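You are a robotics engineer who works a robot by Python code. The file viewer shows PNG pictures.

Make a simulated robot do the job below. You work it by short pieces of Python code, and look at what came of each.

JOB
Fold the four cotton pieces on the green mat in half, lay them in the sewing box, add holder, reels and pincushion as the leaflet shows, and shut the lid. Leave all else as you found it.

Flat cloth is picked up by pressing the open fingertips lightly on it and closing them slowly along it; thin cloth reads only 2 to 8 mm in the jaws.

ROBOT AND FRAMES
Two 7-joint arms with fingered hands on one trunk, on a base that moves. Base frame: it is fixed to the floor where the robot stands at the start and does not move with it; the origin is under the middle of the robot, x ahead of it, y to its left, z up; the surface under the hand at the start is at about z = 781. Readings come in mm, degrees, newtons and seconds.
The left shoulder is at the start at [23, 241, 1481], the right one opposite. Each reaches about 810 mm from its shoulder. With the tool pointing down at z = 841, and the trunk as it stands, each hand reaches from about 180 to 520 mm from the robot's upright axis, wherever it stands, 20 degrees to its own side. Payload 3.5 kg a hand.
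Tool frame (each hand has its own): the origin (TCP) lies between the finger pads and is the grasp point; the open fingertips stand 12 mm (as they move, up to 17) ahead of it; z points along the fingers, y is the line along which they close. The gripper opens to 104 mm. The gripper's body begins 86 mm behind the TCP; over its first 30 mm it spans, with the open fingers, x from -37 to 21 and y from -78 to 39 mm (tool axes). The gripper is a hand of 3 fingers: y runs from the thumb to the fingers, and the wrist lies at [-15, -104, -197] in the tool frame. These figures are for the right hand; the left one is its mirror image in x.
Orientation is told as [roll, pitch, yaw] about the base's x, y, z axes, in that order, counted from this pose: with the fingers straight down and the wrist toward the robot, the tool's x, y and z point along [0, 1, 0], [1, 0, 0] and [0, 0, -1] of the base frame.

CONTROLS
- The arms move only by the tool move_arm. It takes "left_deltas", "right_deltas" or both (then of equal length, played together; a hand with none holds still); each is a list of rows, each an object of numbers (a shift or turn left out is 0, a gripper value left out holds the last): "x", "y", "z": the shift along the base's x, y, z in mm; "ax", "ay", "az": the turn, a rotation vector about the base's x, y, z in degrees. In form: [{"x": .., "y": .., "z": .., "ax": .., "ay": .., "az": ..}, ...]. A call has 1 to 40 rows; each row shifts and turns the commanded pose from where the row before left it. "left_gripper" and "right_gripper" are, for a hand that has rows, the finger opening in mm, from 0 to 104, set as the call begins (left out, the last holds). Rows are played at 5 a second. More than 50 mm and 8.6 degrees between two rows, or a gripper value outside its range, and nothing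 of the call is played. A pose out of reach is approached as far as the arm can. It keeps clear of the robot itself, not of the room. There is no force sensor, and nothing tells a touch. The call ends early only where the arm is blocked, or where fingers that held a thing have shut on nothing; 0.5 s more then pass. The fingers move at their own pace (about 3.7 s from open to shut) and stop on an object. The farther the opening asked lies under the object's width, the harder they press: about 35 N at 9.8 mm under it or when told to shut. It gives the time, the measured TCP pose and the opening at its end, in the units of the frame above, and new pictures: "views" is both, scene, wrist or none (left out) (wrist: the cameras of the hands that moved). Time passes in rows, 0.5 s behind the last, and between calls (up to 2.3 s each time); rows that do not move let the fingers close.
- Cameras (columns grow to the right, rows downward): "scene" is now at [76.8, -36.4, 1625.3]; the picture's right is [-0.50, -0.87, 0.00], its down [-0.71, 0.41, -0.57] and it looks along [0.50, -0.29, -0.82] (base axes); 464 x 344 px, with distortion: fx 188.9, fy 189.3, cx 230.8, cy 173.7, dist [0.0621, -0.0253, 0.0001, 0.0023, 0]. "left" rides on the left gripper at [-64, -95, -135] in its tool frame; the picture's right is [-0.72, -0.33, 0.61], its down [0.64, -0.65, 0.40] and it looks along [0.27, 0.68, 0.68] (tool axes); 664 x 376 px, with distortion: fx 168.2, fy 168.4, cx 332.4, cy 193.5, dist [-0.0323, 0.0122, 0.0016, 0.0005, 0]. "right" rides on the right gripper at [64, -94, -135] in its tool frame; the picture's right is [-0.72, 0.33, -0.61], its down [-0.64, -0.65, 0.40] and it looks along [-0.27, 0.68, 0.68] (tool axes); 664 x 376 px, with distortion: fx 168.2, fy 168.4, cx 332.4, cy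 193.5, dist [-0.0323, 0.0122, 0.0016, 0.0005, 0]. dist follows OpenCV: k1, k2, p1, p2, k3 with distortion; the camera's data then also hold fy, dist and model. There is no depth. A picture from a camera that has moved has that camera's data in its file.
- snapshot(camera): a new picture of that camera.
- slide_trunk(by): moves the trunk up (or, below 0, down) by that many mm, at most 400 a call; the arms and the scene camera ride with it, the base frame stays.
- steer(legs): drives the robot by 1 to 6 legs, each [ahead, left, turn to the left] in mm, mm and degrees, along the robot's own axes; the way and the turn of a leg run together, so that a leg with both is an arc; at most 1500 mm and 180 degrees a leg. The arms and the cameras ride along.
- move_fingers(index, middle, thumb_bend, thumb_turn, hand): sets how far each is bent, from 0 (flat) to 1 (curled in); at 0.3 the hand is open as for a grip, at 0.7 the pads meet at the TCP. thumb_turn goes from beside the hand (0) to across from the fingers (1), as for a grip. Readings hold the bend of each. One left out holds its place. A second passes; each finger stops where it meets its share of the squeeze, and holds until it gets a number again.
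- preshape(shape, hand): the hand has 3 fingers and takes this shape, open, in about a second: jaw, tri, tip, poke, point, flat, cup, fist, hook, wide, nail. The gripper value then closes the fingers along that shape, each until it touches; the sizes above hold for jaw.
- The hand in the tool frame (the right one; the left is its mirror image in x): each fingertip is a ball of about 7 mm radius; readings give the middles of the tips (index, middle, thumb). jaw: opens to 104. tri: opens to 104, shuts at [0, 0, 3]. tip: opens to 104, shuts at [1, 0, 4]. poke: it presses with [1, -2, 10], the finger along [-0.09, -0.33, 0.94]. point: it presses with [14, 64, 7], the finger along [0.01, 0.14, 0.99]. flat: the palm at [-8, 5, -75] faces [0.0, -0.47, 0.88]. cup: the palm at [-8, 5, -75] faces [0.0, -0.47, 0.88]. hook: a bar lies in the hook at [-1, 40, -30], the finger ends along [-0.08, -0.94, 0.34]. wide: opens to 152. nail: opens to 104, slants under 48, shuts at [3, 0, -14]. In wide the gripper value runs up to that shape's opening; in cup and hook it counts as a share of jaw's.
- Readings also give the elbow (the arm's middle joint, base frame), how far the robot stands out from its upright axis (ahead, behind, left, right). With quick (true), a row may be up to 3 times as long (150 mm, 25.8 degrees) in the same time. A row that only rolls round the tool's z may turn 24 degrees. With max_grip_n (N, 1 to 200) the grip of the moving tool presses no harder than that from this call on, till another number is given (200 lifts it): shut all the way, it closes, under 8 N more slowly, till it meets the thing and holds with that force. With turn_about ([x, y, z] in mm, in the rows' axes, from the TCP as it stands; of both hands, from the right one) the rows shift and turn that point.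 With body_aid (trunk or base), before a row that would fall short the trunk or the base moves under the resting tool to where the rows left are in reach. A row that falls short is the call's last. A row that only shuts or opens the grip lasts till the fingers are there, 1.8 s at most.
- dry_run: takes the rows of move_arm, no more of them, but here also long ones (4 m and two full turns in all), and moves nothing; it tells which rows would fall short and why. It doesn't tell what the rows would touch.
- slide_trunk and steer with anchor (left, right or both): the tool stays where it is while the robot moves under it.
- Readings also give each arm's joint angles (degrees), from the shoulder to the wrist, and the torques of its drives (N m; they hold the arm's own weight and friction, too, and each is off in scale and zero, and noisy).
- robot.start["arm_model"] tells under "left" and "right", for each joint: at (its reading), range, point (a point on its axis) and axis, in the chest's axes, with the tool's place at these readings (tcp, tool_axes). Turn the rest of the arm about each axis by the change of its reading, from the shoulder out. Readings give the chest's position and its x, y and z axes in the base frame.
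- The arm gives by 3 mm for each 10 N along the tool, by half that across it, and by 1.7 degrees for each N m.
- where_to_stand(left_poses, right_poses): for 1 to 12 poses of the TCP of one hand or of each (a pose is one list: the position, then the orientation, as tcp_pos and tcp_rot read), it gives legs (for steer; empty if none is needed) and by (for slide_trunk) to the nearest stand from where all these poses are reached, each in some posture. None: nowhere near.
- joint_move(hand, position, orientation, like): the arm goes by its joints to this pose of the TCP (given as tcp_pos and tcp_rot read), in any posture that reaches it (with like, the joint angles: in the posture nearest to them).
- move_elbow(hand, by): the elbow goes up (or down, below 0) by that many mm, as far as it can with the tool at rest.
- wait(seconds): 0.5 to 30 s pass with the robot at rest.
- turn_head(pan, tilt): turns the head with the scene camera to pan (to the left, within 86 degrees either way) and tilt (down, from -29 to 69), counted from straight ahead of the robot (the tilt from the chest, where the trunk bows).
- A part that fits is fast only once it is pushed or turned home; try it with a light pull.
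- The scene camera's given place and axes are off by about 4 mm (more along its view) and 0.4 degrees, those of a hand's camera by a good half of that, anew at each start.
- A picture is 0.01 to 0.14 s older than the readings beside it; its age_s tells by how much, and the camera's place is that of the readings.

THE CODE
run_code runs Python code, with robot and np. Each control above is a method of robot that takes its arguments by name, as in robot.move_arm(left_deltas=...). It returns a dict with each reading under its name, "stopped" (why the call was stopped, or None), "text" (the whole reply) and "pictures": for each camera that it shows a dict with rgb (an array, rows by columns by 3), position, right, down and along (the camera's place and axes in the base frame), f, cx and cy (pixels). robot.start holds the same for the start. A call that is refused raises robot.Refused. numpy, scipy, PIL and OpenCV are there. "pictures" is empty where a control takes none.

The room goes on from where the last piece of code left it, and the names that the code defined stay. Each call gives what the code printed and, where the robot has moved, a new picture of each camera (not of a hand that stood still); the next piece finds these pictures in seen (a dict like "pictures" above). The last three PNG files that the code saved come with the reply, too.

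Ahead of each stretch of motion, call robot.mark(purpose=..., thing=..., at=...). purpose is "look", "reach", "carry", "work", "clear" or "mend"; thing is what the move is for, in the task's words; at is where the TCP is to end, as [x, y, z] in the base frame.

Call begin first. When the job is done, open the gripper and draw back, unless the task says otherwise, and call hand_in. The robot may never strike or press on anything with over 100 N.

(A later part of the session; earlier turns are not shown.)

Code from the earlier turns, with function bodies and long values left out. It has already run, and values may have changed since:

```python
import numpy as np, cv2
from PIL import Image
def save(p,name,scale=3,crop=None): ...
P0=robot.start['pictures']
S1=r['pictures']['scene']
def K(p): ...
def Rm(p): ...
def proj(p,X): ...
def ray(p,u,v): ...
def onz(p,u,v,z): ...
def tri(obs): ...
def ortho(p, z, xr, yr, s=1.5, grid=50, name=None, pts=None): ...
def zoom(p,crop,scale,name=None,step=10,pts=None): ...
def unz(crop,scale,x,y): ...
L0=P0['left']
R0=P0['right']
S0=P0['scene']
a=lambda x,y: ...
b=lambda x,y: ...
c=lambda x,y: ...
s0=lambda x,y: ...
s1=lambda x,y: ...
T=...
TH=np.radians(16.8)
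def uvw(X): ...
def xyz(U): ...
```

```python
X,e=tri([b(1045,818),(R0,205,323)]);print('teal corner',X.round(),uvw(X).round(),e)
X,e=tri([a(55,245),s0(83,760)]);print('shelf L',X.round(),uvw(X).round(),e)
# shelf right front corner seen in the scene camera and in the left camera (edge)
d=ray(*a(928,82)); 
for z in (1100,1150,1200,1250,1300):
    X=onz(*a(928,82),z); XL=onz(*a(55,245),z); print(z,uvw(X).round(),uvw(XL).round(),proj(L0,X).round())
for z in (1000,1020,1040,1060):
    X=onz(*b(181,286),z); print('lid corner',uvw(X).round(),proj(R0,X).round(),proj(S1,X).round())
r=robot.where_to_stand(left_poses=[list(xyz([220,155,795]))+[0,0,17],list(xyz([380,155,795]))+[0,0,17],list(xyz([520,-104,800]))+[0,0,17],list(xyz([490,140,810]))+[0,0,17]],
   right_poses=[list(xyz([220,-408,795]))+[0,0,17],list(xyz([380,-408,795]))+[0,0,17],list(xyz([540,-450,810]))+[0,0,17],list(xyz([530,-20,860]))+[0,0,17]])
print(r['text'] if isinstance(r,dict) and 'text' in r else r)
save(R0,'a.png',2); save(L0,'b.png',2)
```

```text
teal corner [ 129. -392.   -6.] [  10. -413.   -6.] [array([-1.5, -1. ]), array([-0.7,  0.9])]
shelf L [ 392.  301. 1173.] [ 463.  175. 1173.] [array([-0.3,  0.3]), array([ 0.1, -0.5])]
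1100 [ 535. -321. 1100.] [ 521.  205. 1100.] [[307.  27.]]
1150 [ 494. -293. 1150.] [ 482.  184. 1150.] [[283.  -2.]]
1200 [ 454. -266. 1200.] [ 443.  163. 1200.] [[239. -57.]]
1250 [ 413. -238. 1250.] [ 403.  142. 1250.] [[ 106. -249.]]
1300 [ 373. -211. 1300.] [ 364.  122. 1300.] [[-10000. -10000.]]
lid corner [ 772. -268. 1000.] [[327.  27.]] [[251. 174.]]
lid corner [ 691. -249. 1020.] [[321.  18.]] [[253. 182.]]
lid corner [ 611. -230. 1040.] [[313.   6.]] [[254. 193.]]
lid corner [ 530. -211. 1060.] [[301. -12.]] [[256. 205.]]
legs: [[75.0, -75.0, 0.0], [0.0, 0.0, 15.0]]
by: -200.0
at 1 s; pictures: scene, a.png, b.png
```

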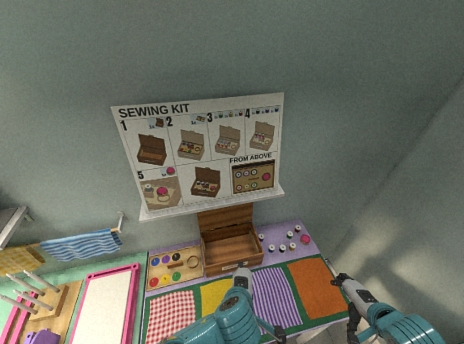

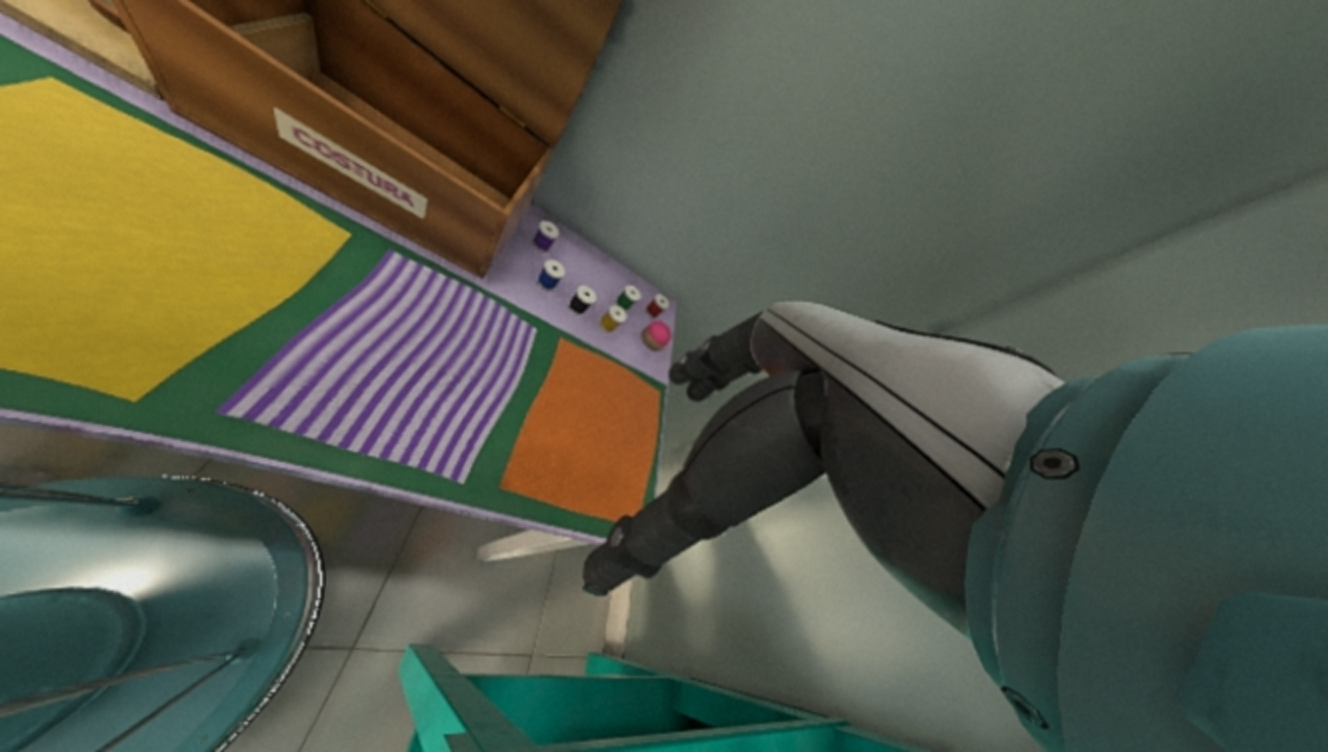

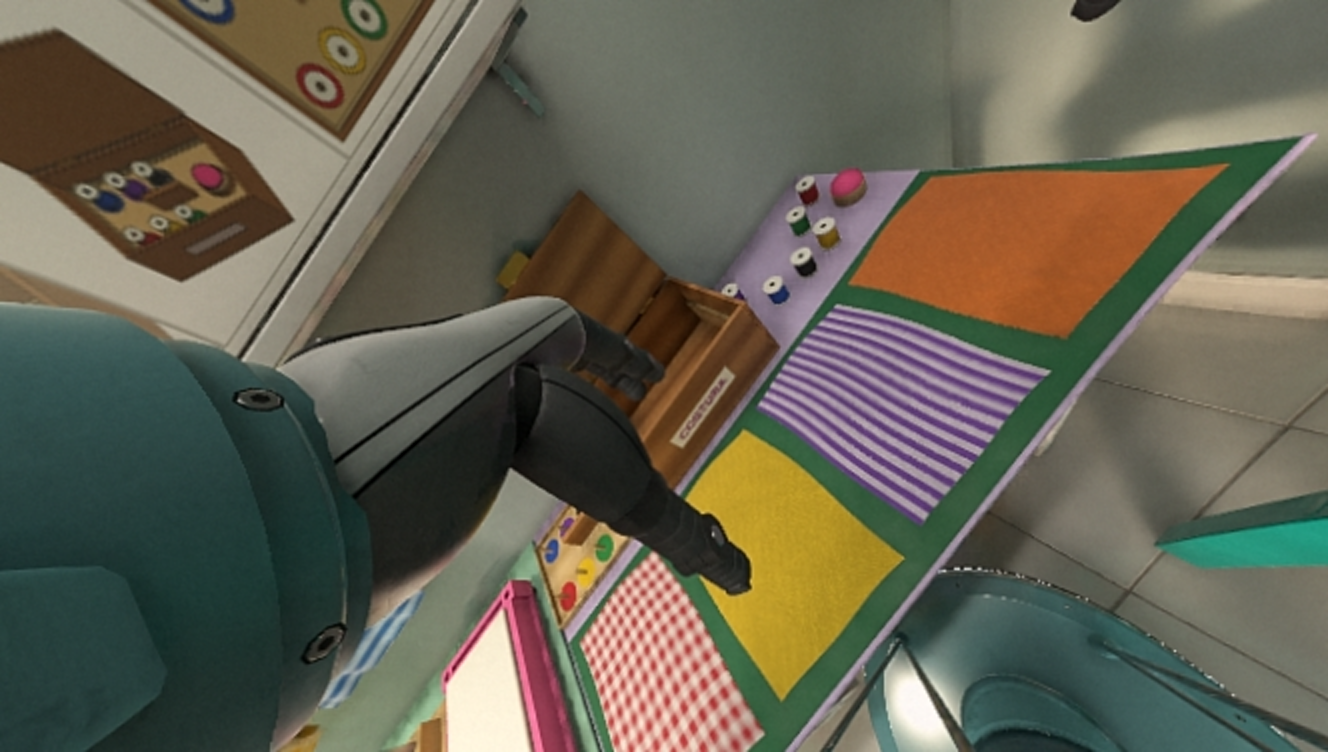

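```python
from scipy.spatial.transform import Rotation as Rot
from scipy.optimize import least_squares
def onu(p,u,v,U):
    d=uvw(ray(p,u,v)); o=uvw(p['position']); t=(U-o[0])/d[0]; return o+t*d
print('ladder',[onu(*s0(*q),10).round() for q in [(985,585),(1200,345),(1390,105)]])
AM=robot.start['arm_model']
RB=np.array([[0,1,0],[1,0,0],[0,0,-1.]]).T
def Rof(rpy): return Rot.from_euler('xyz',rpy,degrees=True).as_matrix()@RB
def rpyof(R): return Rot.from_matrix(R@RB.T).as_euler('xyz',degrees=True)
def fk(h,q):
    m=AM[h]; R=np.eye(3); t=np.zeros(3); pts=[]
    for i in range(7):
        ax=np.array(m['axis'][i]);ax=ax/np.linalg.norm(ax); p=np.array(m['point'][i])
        pts.append(R@p+t)
        Ri=Rot.from_rotvec(ax*np.radians(q[i]-m['at'][i])).as_matrix()
        t=t+R@(p-Ri@p); R=R@Ri
    return R@np.array(m['tcp'])+t, R@np.array(m['tool_axes']).T, pts
def ik(h,p,R,q0=None):
    m=AM[h]; rg=np.array(m['range']); mid=rg.mean(1); half=(rg[:,1]-rg[:,0])/2
    q0=np.array(m['at']) if q0 is None else np.array(q0)
    def f(q):
        P,RR,_=fk(h,q)
        return np.r_[P-p,Rot.from_matrix(RR@R.T).as_rotvec()*200,0.6*((q-mid)/half)**3]
    s=least_squares(f,np.clip(q0,rg[:,0]+1,rg[:,1]-1),bounds=(rg[:,0],rg[:,1]),max_nfev=60)
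    return s.x,np.linalg.norm(s.fun[:6])
def test(h,U,yaw,st,pitch=0,roll=0):
    u0,v0,hd,dz=st
    Rz=Rot.from_euler('z',-hd,degrees=True).as_matrix()
    p=Rz@(np.array(U,float)-[u0+3,v0,1481+dz]); R=Rz@Rof([roll,pitch,yaw])
    q,e=ik(h,p,R); pts=fk(h,q)[2]
    return f"{h[0]} {U} yaw{yaw} err {e:.1f} q {q.round().astype(int)} elbow {pts[3].round()} wrist {pts[5].round()}"
st=(0,-110,0,-170)
for vc in (155,-35,-223,-408):
    for u in (220,365):
        print(test('left',[u,vc+55,800],-30,st)); print(test('right',[u,vc-55,800],30,st))
for vc in (155,-35,-223,-408):
    r=robot.where_to_stand(left_poses=[list(xyz([u,vc+55,800]))+[0,0,17-30] for u in (220,365)],right_poses=[list(xyz([u,vc-55,800]))+[0,0,17+30] for u in (220,365)])
    print(vc,{k:v for k,v in r.items() if k in('legs','by')})
```

```text
ladder [array([   10., -1074.,   341.]), array([   10., -1028.,  1095.]), array([   10., -1264.,  1325.])]
l [220, 210, 800] yaw-30 err 0.0 q [-13  75 -52 114 -18 -18  71] elbow [  14.  525. -103.] wrist [ 134.  385. -314.]
r [220, 100, 800] yaw30 err 0.0 q [  8 -17 -75  69 -26 -64  53] elbow [  65. -124. -276.] wrist [ 134.  145. -314.]
l [365, 210, 800] yaw-30 err 0.0 q [ -3  51 -28  96  53 -34 -12] elbow [  36.  467. -201.] wrist [ 279.  385. -314.]
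r [365, 100, 800] yaw30 err 0.0 q [ 37 -23 -85  43   4 -49  59] elbow [ 183.  -98. -212.] wrist [ 279.  145. -314.]
l [220, 20, 800] yaw-30 err 0.0 q [ -3  45 -62 121 -11 -51  49] elbow [  21.  437. -230.] wrist [ 134.  195. -314.]
r [220, -90, 800] yaw30 err 0.0 q [-15   9 -51 108 -21 -58  25] elbow [ -38. -265. -296.] wrist [ 134.  -45. -314.]
l [365, 20, 800] yaw-30 err 0.0 q [ 12  35 -52 102  15 -48  26] elbow [  91.  393. -252.] wrist [ 279.  195. -314.]
r [365, -90, 800] yaw30 err 0.0 q [ 11   7 -51  90  -1 -57  24] elbow [  95. -255. -293.] wrist [ 279.  -45. -314.]
l [220, -168, 800] yaw-30 err 0.0 q [  3  11 -71 103 -20 -66  47] elbow [  43.  272. -300.] wrist [ 134.    7. -314.]
r [220, -278, 800] yaw30 err 0.0 q [-24  40 -34 122   1 -43  23] elbow [ -58. -420. -231.] wrist [ 134. -233. -314.]
l [365, -168, 800] yaw-30 err 0.0 q [ 26   8 -71  84   2 -58  45] elbow [ 160.  256. -268.] wrist [ 279.    7. -314.]
r [365, -278, 800] yaw30 err 0.0 q [ -3  25 -25 103  22 -52  -3] elbow [  29. -355. -280.] wrist [ 279. -233. -314.]
l [220, -353, 800] yaw-30 err 1.6 q [ 20 -23 -90  59 -14 -64  67] elbow [ 111.   96. -250.] wrist [ 134. -175. -314.]
r [220, -463, 800] yaw30 err 0.0 q [-24  76 -40 111 -19 -12  71] elbow [   4. -529.  -92.] wrist [ 134. -418. -314.]
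l [365, -353, 800] yaw-30 err 22.0 q [ 39 -23 -90  44   6 -46  64] elbow [ 188.   96. -207.] wrist [ 273. -149. -313.]
r [365, -463, 800] yaw30 err 0.0 q [ -6  50 -20  92  62 -35 -24] elbow [  27. -466. -202.] wrist [ 279. -418. -314.]
155 {'legs': [[-150.0, 150.0, 0.0]], 'by': -300.0}
-35 {'legs': [[-75.0, 75.0, 0.0]], 'by': -200.0}
-223 {'legs': [], 'by': -200.0}
-408 {'legs': [[0.0, 0.0, -15.0]], 'by': -400.0}
at 1 s; pictures: scene
```

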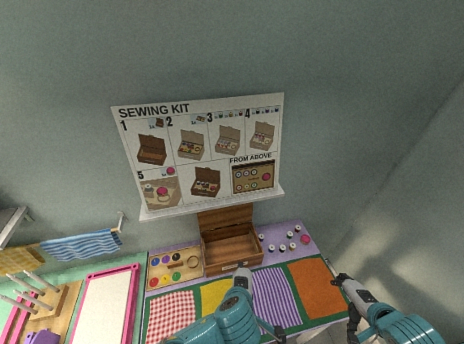

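```python
n1=np.cross(ray(L0,578,272),ray(L0,663,258)); n2=np.cross(ray(R0,206,323),ray(R0,244,375))
d=np.cross(n1,n2); d/=d[2]; print('rail dir per mm of z',uvw(d).round(3))
print('rear foot',uvw(onz(R0,295,328,0)).round())
print('wall base',uvw(onz(R0,312,300,0)).round(),uvw(onz(L0,600,150,0)).round())
print('base rim',[uvw(onz(R0,*q,250)).round() for q in [(100,239),(150,260),(161,290),(140,345)]])
print('table leg', uvw(onz(R0,240,277,0)).round())
zoom(S0,(230,0,464,260),5,'a.png')
```

```text
rail dir per mm of z [0.022 0.03  1.   ]
rear foot [  20. -890.    0.]
wall base [ 175. -979.    0.] [ 176. -941.    0.]
base rim [array([232.,  12., 250.]), array([ 199., -131.,  250.]), array([ 118., -208.,  250.]), array([ -20., -239.,  250.])]
table leg [ 225. -487.    0.]
at 1 s; pictures: a.png
```

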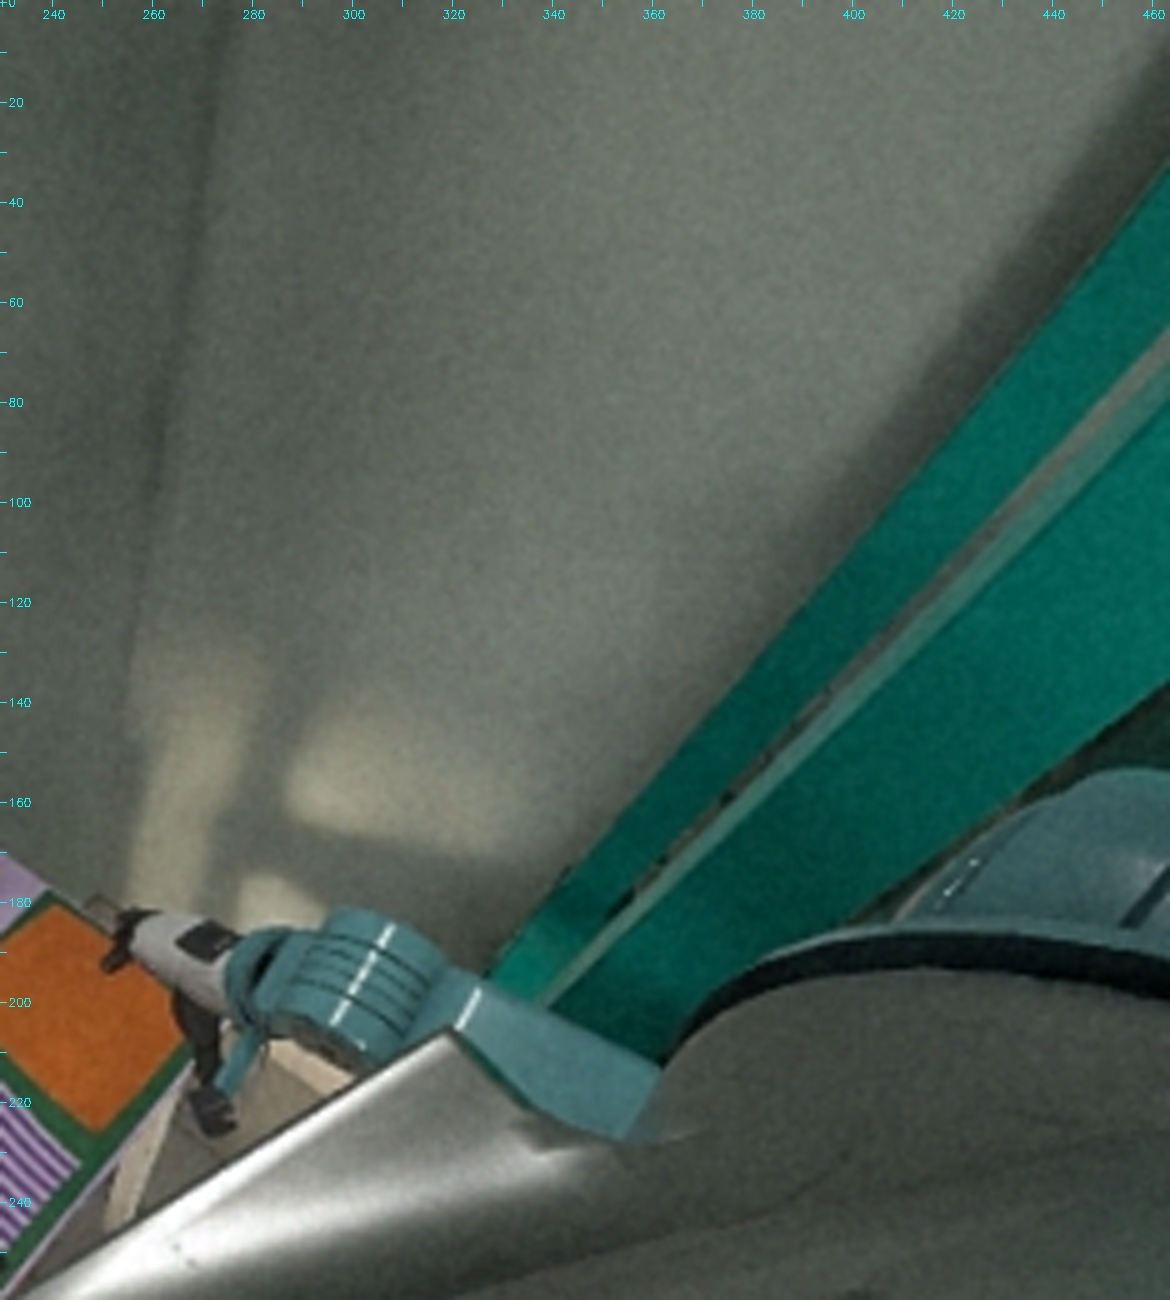

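```python
robot.mark(purpose="look", thing="free room at the right", at=[287.9,-291.0,999.5])
r=robot.turn_head(pan=-80,tilt=35)
S2=r['pictures']['scene']
im=zoom(S2,(0,0,464,344),3,'a.png',step=20,pts=[xyz([10,-413,z]) for z in range(0,1500,200)]+[xyz([20,-890,z]) for z in range(0,1900,200)])
```

```text
at 3 s; pictures: scene, a.png
```

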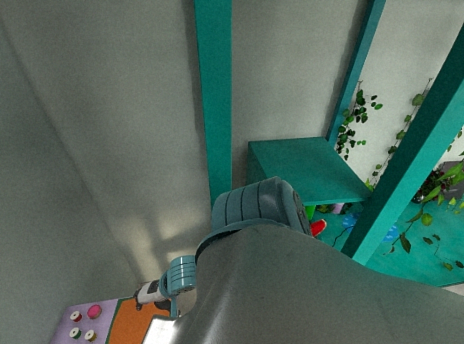

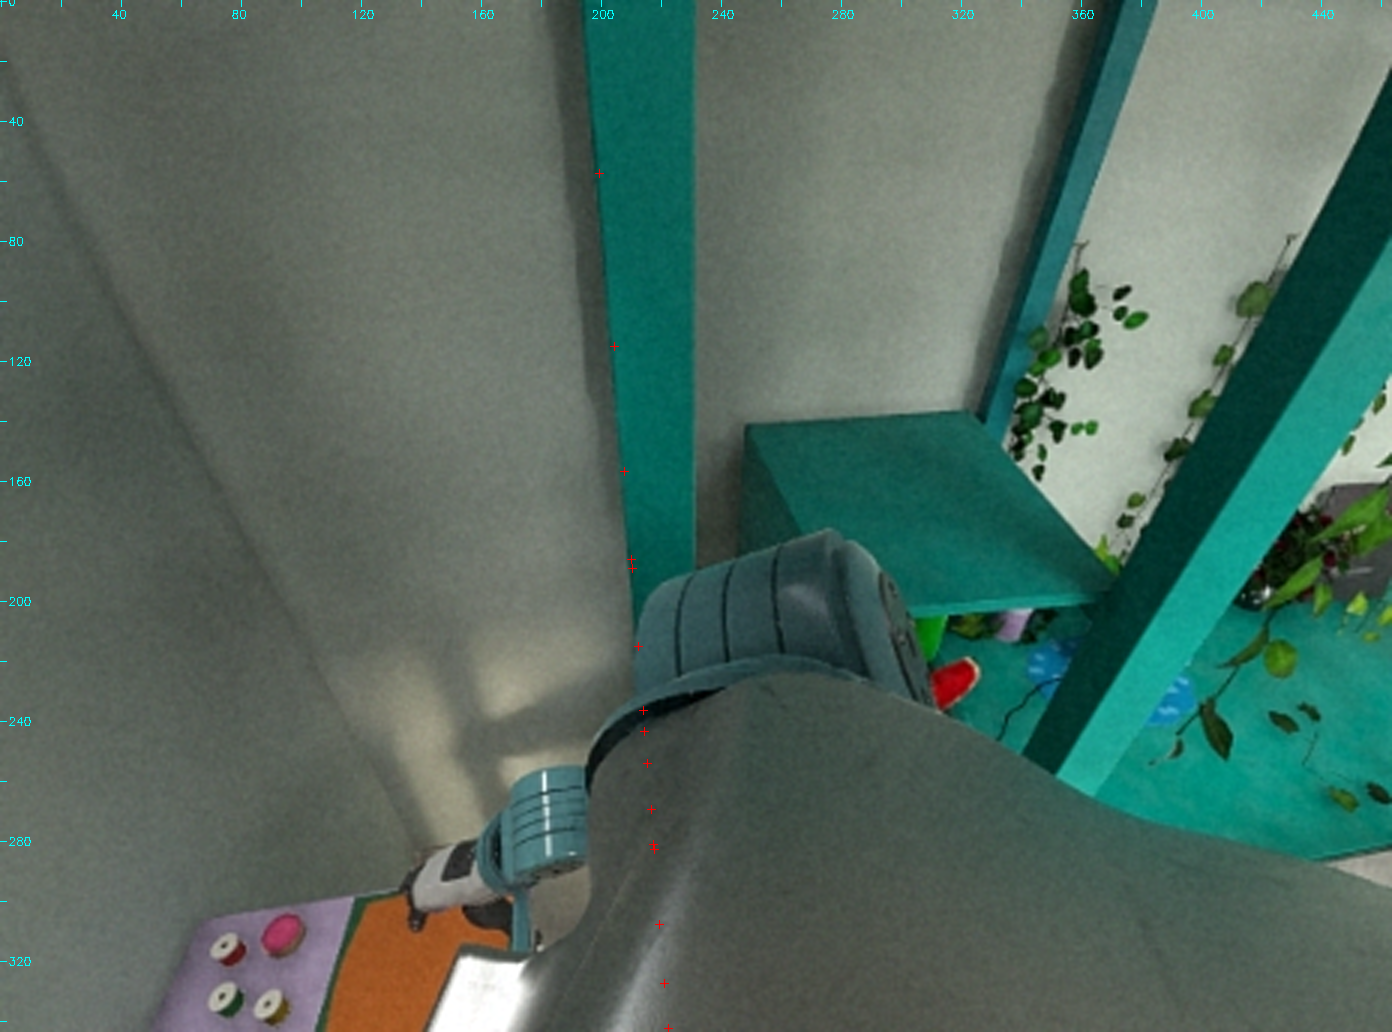

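```python
def onv(p,u,v,V):
    d=uvw(ray(p,u,v)); o=uvw(p['position']); t=(V-o[1])/d[1]; return o+t*d
print('block back',onv(S2,248,141,-900).round(),onv(S2,322,136,-900).round())
zb=onv(S2,248,141,-900)[2]
print('block front',uvw(onz(S2,372,194,zb)).round(),uvw(onz(S2,305,203,zb)).round())
print('post',[onv(S2,*q,-413).round() for q in [(194,2),(231,2),(209,185),(231,185)]])
print('post2',[onv(S2,*q,-413).round() for q in [(352,258),(463,80)]])
r=robot.dry_run(right_deltas=[{'x':-10,'y':140,'z':-50,'az':16.8}],left_deltas=[{'x':-90,'y':180,'z':-50,'az':16.8}])
print({k:v for k,v in r.items() if k!='pictures'})
import inspect
print([m for m in dir(robot) if not m.startswith('_')])
```

```text
block back [-175. -900. 1267.] [-536. -900. 1271.]
block front [-473. -486. 1267.] [-258. -470. 1267.]
post [array([  11., -413., 1689.]), array([ -35., -413., 1690.]), array([  12., -413., 1403.]), array([ -36., -413., 1398.])]
post2 [array([-441., -413., 1053.]), array([-437., -413., 1592.])]
{'stopped': None, 'text': 'every row is in reach\nleft fingertips at the last pose, as now bent (base frame): [[251.0, 182.0, 963.0], [247.0, 198.0, 962.0], [137.0, 154.0, 964.0]]\nright fingertips at the last pose, as now bent (base frame): [[332.0, -128.0, 946.0], [338.0, -144.0, 945.0], [221.0, -168.0, 947.0]]', 'every row is in reach': '', 'left fingertips at the last pose, as now bent (base frame)': [[251.0, 182.0, 963.0], [247.0, 198.0, 962.0], [137.0, 154.0, 964.0]], 'right fingertips at the last pose, as now bent (base frame)': [[332.0, -128.0, 946.0], [338.0, -144.0, 945.0], [221.0, -168.0, 947.0]]}
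['Refused', 'start']
at 3 s; pictures: scene
```

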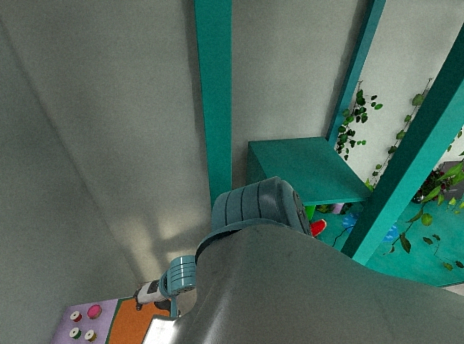

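```python
robot.mark(purpose="look", thing="free room at the left", at=[283.5,-9.2,1016.4])
r=robot.turn_head(pan=50,tilt=55)
S3=r['pictures']['scene']
im=zoom(S3,(0,0,464,344),3,'a.png',step=20)
def orthoT(p,z,ur,vr,s=1.5,grid=50,name=None,pts=None):
    q=dict(p); Rz=Rot.from_euler('z',-TH).as_matrix()
    for k in ('position','right','down','along'): q[k]=Rz@p[k]
    return ortho(q,z,ur,vr,s,grid,name,pts)
orthoT(S3,785,(-200,700),(-200,900),1.0,100,'b.png')
```

```text
at 6 s; pictures: scene, a.png, b.png
```

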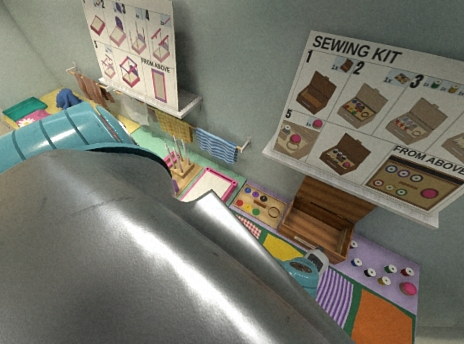

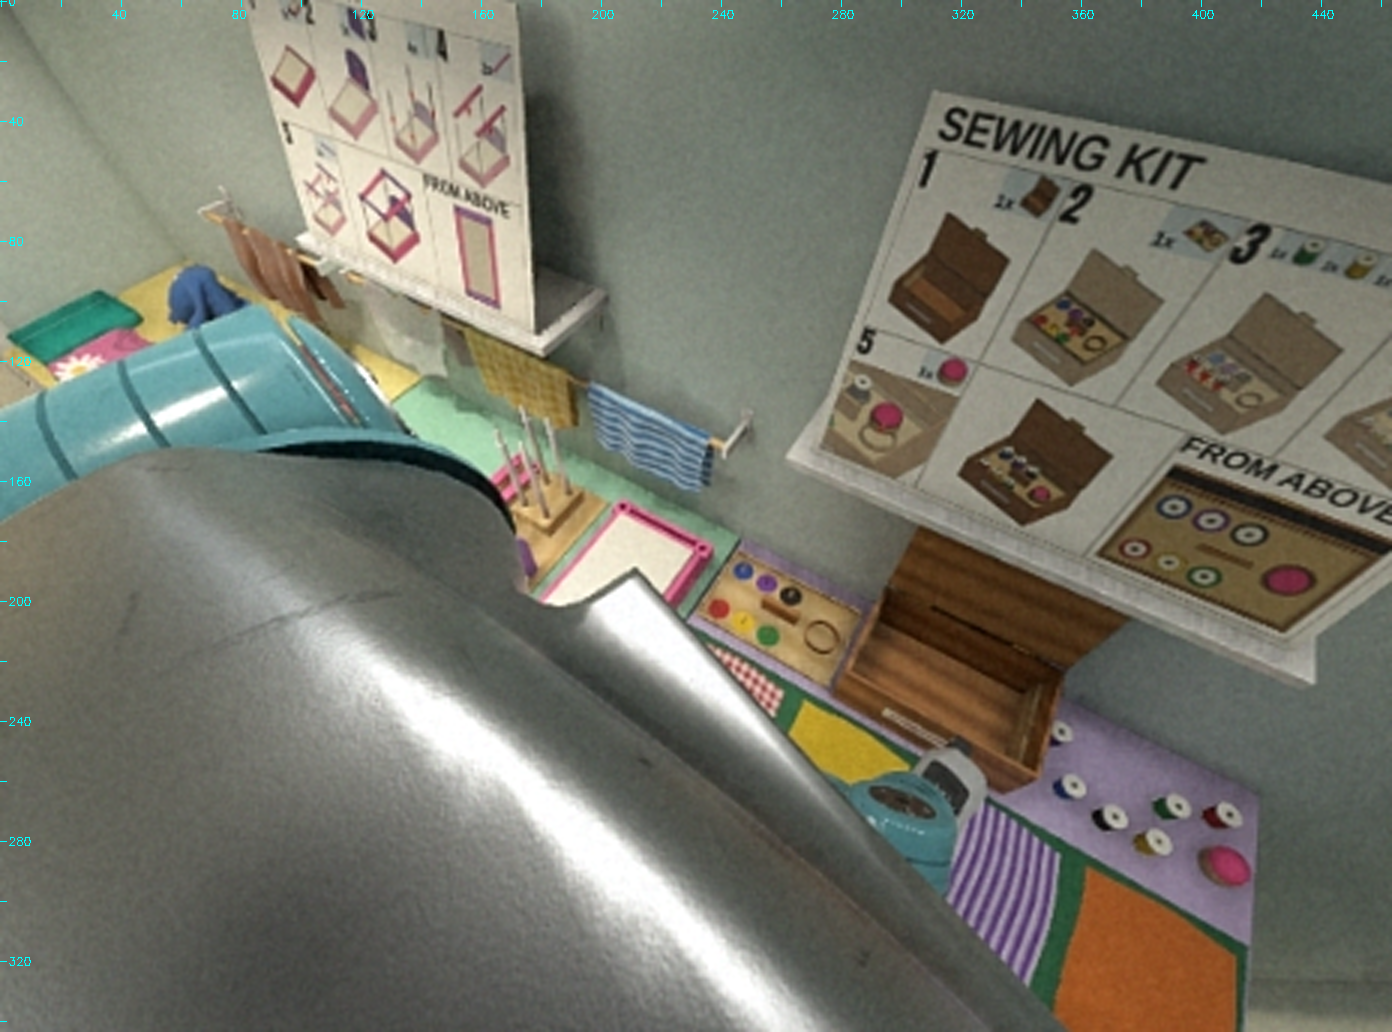

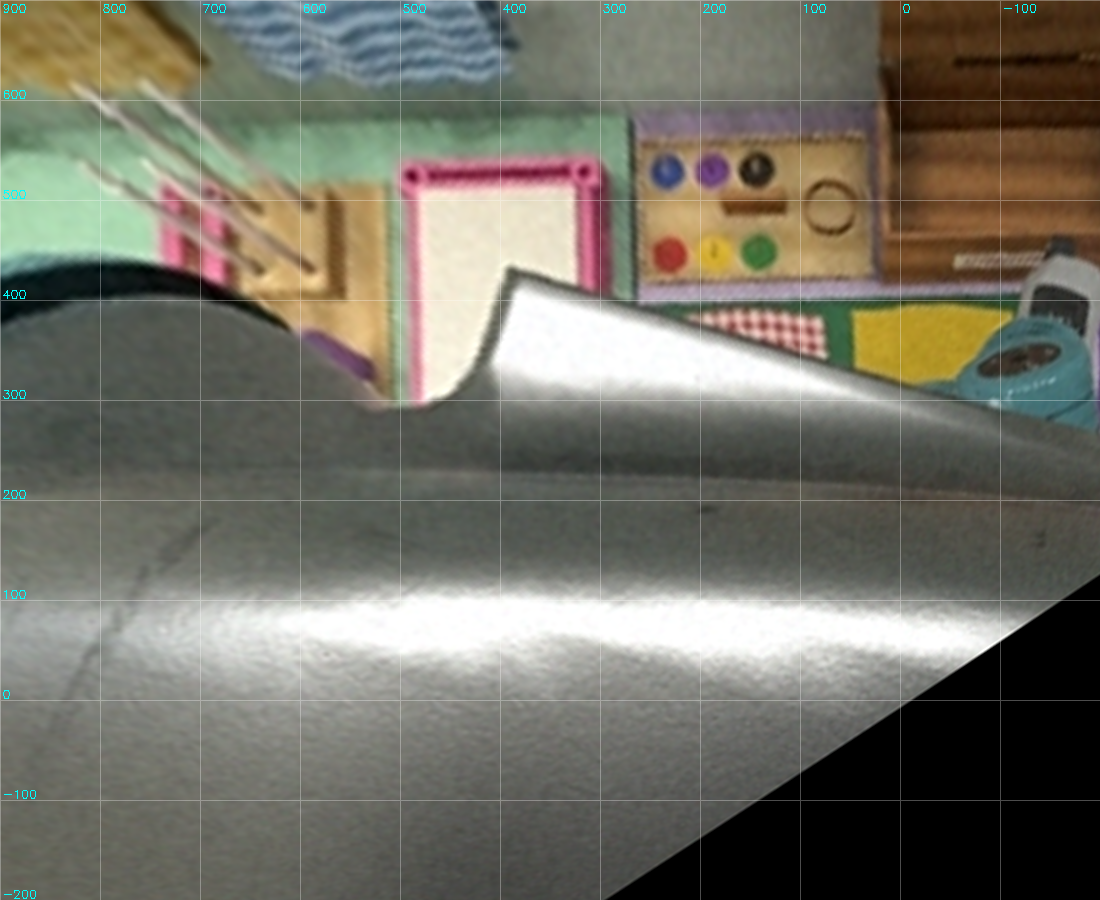

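```python
orthoT(S1,785,(100,700),(-200,1100),1.0,100,'a.png')
orthoT(S3,785,(0,700),(900,2300),0.8,100,'b.png')
zoom(L0,(160,250,480,376),4,'c.png')
```

```text
at 6 s; pictures: a.png, b.png, c.png
```

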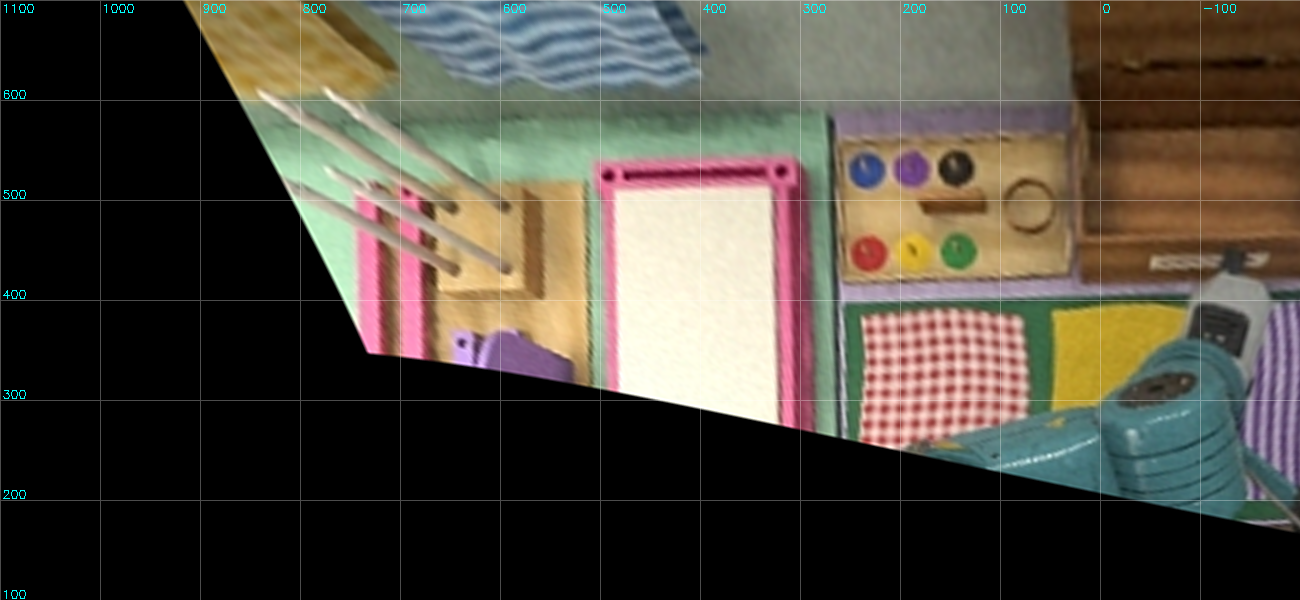

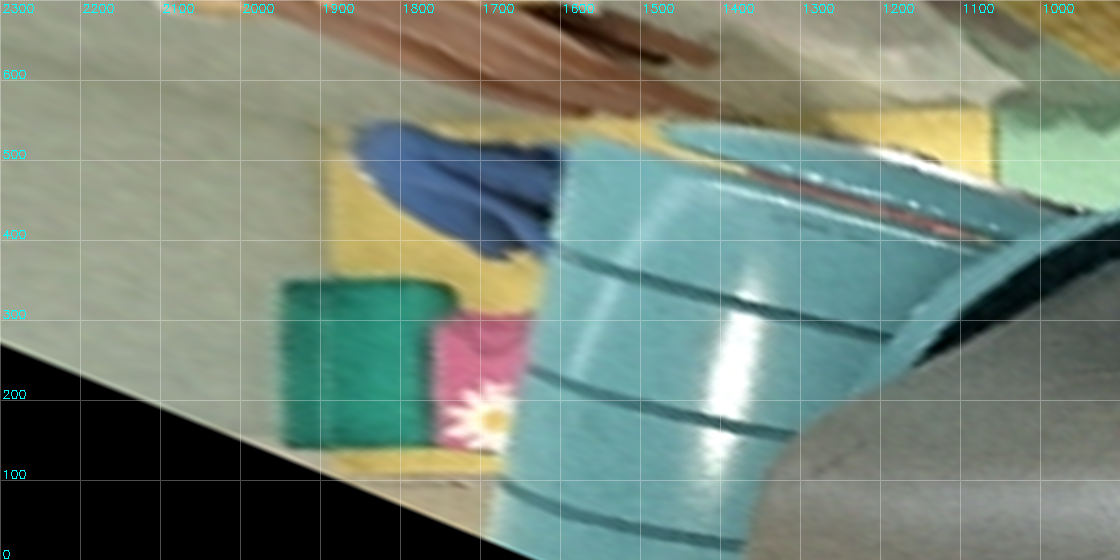

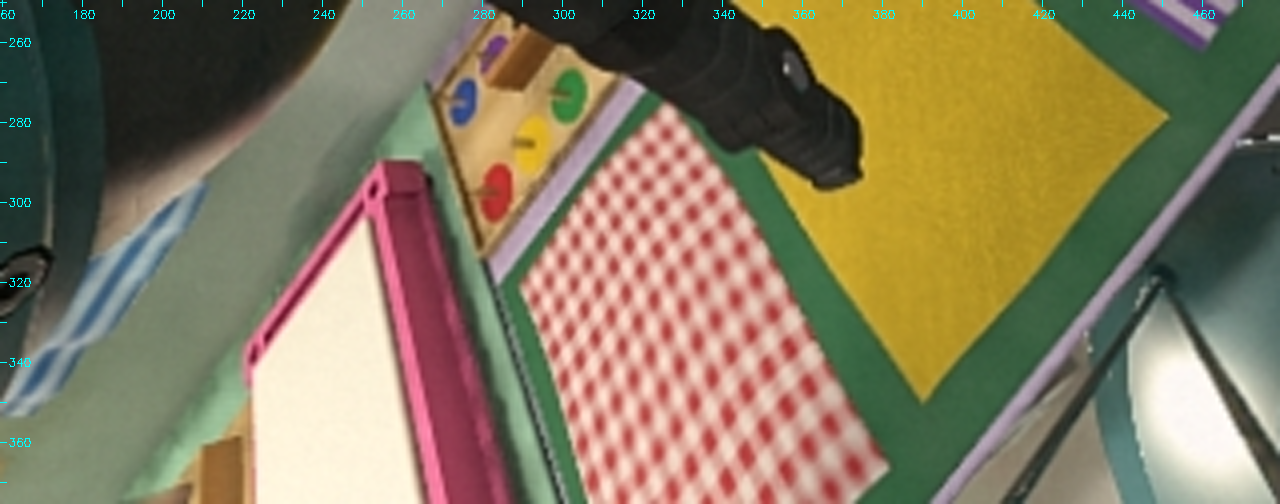

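```python
cur={h:np.array(robot.start[h+'_tcp_pos']) for h in ('left','right')}
def dr(h,seq,u0,v0,dz):
    rows=[];p=cur[h].copy();yaw=0
    for U,y in seq:
        t=np.array([U[0]-u0,U[1]-v0,U[2]-dz]); d=t-p; p=t
        rows.append({'x':d[0],'y':d[1],'z':d[2],'az':y-yaw}); yaw=y
    return robot.dry_run(**{h+'_deltas':rows})['text'].split('\n')[:-1]
for u0,dz in ((0,-130),(0,-190),(-30,-190),(-30,-240)):
    print('--',u0,dz)
    print('L',dr('left',[([222,155,797],0),([290,155,890],0),([380,155,800],0),([222,-35,797],0),([380,-35,800],0),([495,150,810],0)],u0,80,dz))
    print('R',dr('right',[([222,-223,797],0),([380,-223,800],0),([222,-408,797],0),([380,-408,800],0),([440,-104,1000],0),([520,-104,800],0),([535,-448,810],-20),([530,-20,860],0)],u0,80,dz))
st=(0,80,0,-190)
for U in ([222,-408,797],[222,-223,797],[380,-408,797],[535,-448,810]): print(test('right',U,0,st))
```

```text
-- 0 -130
L ["left hand would fall short: row 4 (row 4: the arm would meet the robot's body; short by 12.0 mm and 0.0 degrees; another posture of the arm reaches the last pose; with body_aid the robot looks for a place from which the rows are in reach)"]
R ['right hand would fall short: row 7 (row 7: the arm is stretched; short by 32.0 mm and 2.0 degrees; another posture of the arm reaches the last pose; with body_aid the robot looks for a place from which the rows are in reach)']
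-- 0 -190
L ["left hand would fall short: row 1, 2, 4 (row 1: the arm would meet the robot's body; short by 65.0 mm and 0.0 degrees; another posture of the arm reaches the last pose; with body_aid the robot looks for a place from which the rows are in reach)"]
R ['every row is in reach']
-- -30 -190
L ['every row is in reach']
R ['right hand would fall short: row 7 (row 7: the arm is stretched; short by 7.0 mm and 0.0 degrees; another posture of the arm reaches the last pose; with body_aid the robot looks for a place from which the rows are in reach)']
-- -30 -240
L ["left hand would fall short: row 1, 2, 4 (row 1: the arm would meet the robot's body; short by 63.0 mm and 0.0 degrees; another posture of the arm reaches the last pose; with body_aid the robot looks for a place from which the rows are in reach)"]
R ['every row is in reach']
r [222, -408, 797] yaw0 err 0.0 q [-32  17  39 103  54 -55 -40] elbow [-112. -345. -252.] wrist [ 114. -503. -297.]
r [222, -223, 797] yaw0 err 0.0 q [-29  63 -35 125 -17 -47  79] elbow [ -32. -502. -145.] wrist [ 115. -318. -297.]
r [380, -408, 797] yaw0 err 0.0 q [-10  52  -7  84  54 -34  -1] elbow [  16. -477. -189.] wrist [ 272. -503. -297.]
r [535, -448, 810] yaw0 err 0.0 q [ 44  33  -6  19  58 -40 -48] elbow [ 219. -401. -162.] wrist [ 427. -543. -284.]
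at 6 s; pictures: scene
```

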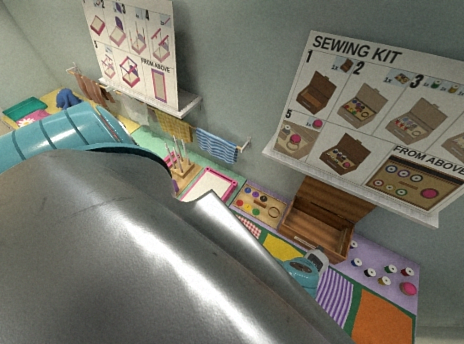

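```python
robot.mark(purpose="reach", thing="striped cotton piece", at=list(xyz([258,-171,860]).round()))
r=robot.turn_head(pan=-22,tilt=58)
r=robot.steer(legs=[[-47,114,17.0]])
print(r['text'])
DB=[]   # all pictures with readings, for calibration
def snap(*cams):
    out=[]
    for c_ in cams:
        q=robot.snapshot(camera=c_); p=q['pictures'][c_]; p['cam']=c_; p['rd']={k:v for k,v in q.items() if k not in('pictures','text')}; DB.append(p); out.append(p)
    return out if len(out)>1 else out[0]
S4,L1,R1=snap('scene','left','right')
print(L1['rd'].keys())
```

```text
time: 9.7
left_tcp_pos: [210.6, 178.0, 1016.4]
left_tcp_rot: [0.0, 0.0, 17.0]
left_width: 103.6
left_shape: jaw
left_bend: [0.3, 0.3, 0.3, 0.97]
left_fingertips: [[-5.7, 58.0, 3.4], [10.6, 59.5, 3.5], [0.0, -59.3, 2.7]]
left_joint angles: [3.0, 7.0, -61.6, 107.9, -26.8, -84.9, 60.6]
left_joint torques: [3.45, -3.73, 0.54, 4.91, -0.52, 0.24, 0.04]
left_elbow: [-89.0, 360.0, 1179.0]
right_tcp_pos: [297.5, -90.1, 999.2]
right_tcp_rot: [0.0, 0.0, 17.1]
right_width: 103.6
right_shape: jaw
right_bend: [0.3, 0.3, 0.3, 0.97]
right_fingertips: [[6.1, 57.9, 2.2], [-11.5, 59.0, 3.6], [-0.3, -58.8, 2.3]]
right_joint angles: [-28.5, 32.8, -7.6, 121.8, 7.1, -52.2, 28.7]
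right_joint torques: [0.5, 4.09, 2.91, 4.77, -0.1, 0.57, 0.02]
right_elbow: [-18.0, -301.0, 1243.0]
trunk travel left (down, up): [-575.0, 179.0]
robot x, y, heading: [-63.3, 102.9, 16.9]
stands out: [360.0, 240.0, 320.0, 470.0]
chest position: [-60.1, 104.3, 1480.9]
chest axes: [[0.9559, 0.2935, -0.0084], [-0.2935, 0.956, 0.0005], [0.0082, 0.002, 1.0]]
head pan, tilt: [-21.9, 57.9]
dict_keys(['stopped', 'taken'])
at 10 s; pictures: scene, right, left
```

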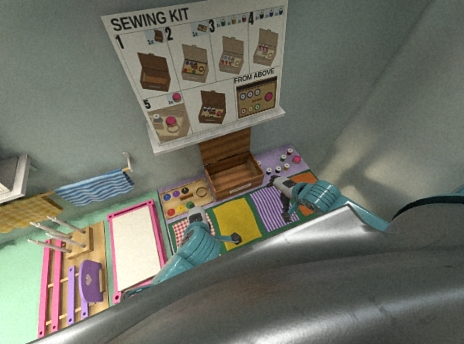

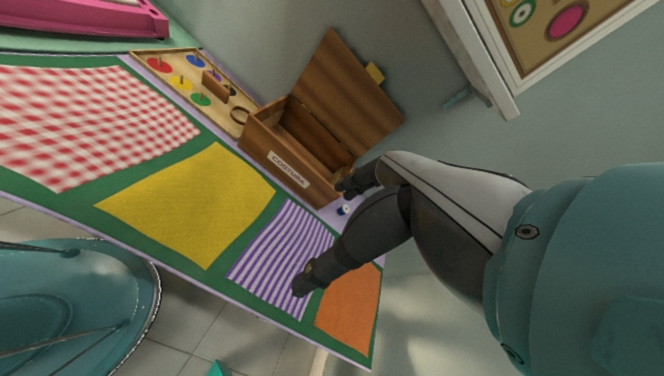

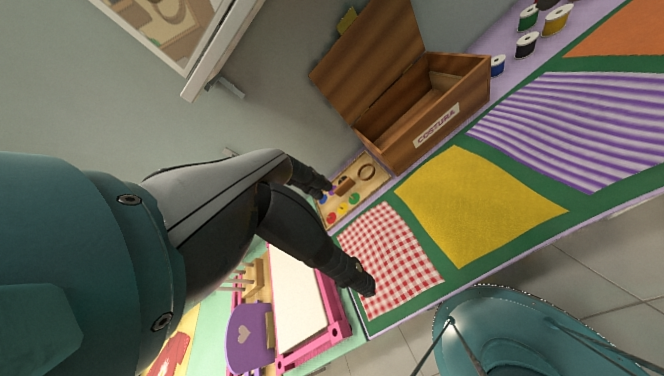

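```python
LAST=r
r=robot.slide_trunk(by=-130); LAST=r
print(r['text'])
S5,L2,R2=snap('scene','left','right')
save(S5,'a.png',3);save(L2,'b.png',2);save(R2,'c.png',2)
```

```text
time: 11.9
left_tcp_pos: [210.1, 178.3, 887.7]
left_tcp_rot: [0.0, -0.1, 17.0]
left_width: 103.6
left_shape: jaw
left_bend: [0.3, 0.3, 0.3, 0.97]
left_fingertips: [[-5.7, 58.0, 3.4], [10.6, 59.5, 3.5], [0.0, -59.3, 2.7]]
left_joint angles: [4.2, 7.7, -63.3, 109.5, -27.8, -86.2, 61.7]
left_joint torques: [2.79, -3.18, 0.82, 4.7, -0.47, 0.39, 0.08]
left_elbow: [-83.0, 365.0, 1048.0]
right_tcp_pos: [296.5, -89.4, 870.3]
right_tcp_rot: [0.0, 0.0, 17.2]
right_width: 103.6
right_shape: jaw
right_bend: [0.3, 0.3, 0.3, 0.97]
right_fingertips: [[6.1, 57.9, 2.2], [-11.5, 59.0, 3.6], [-0.3, -58.8, 2.3]]
right_joint angles: [-29.9, 27.2, -3.0, 123.6, 8.3, -52.4, 21.4]
right_joint torques: [0.51, 3.08, 2.38, 4.61, -0.19, 0.66, 0.05]
right_elbow: [-34.0, -281.0, 1107.0]
trunk travel left (down, up): [-445.0, 309.0]
robot x, y, heading: [-63.4, 103.1, 16.9]
stands out: [360.0, 240.0, 320.0, 440.0]
chest position: [-49.6, 108.5, 1350.3]
chest axes: [[0.9551, 0.2934, -0.041], [-0.2936, 0.9559, -0.0001], [0.0392, 0.0121, 0.9992]]
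head pan, tilt: [-21.9, 57.9]
at 12 s; pictures: scene, right, left, a.png, b.png, c.png
```

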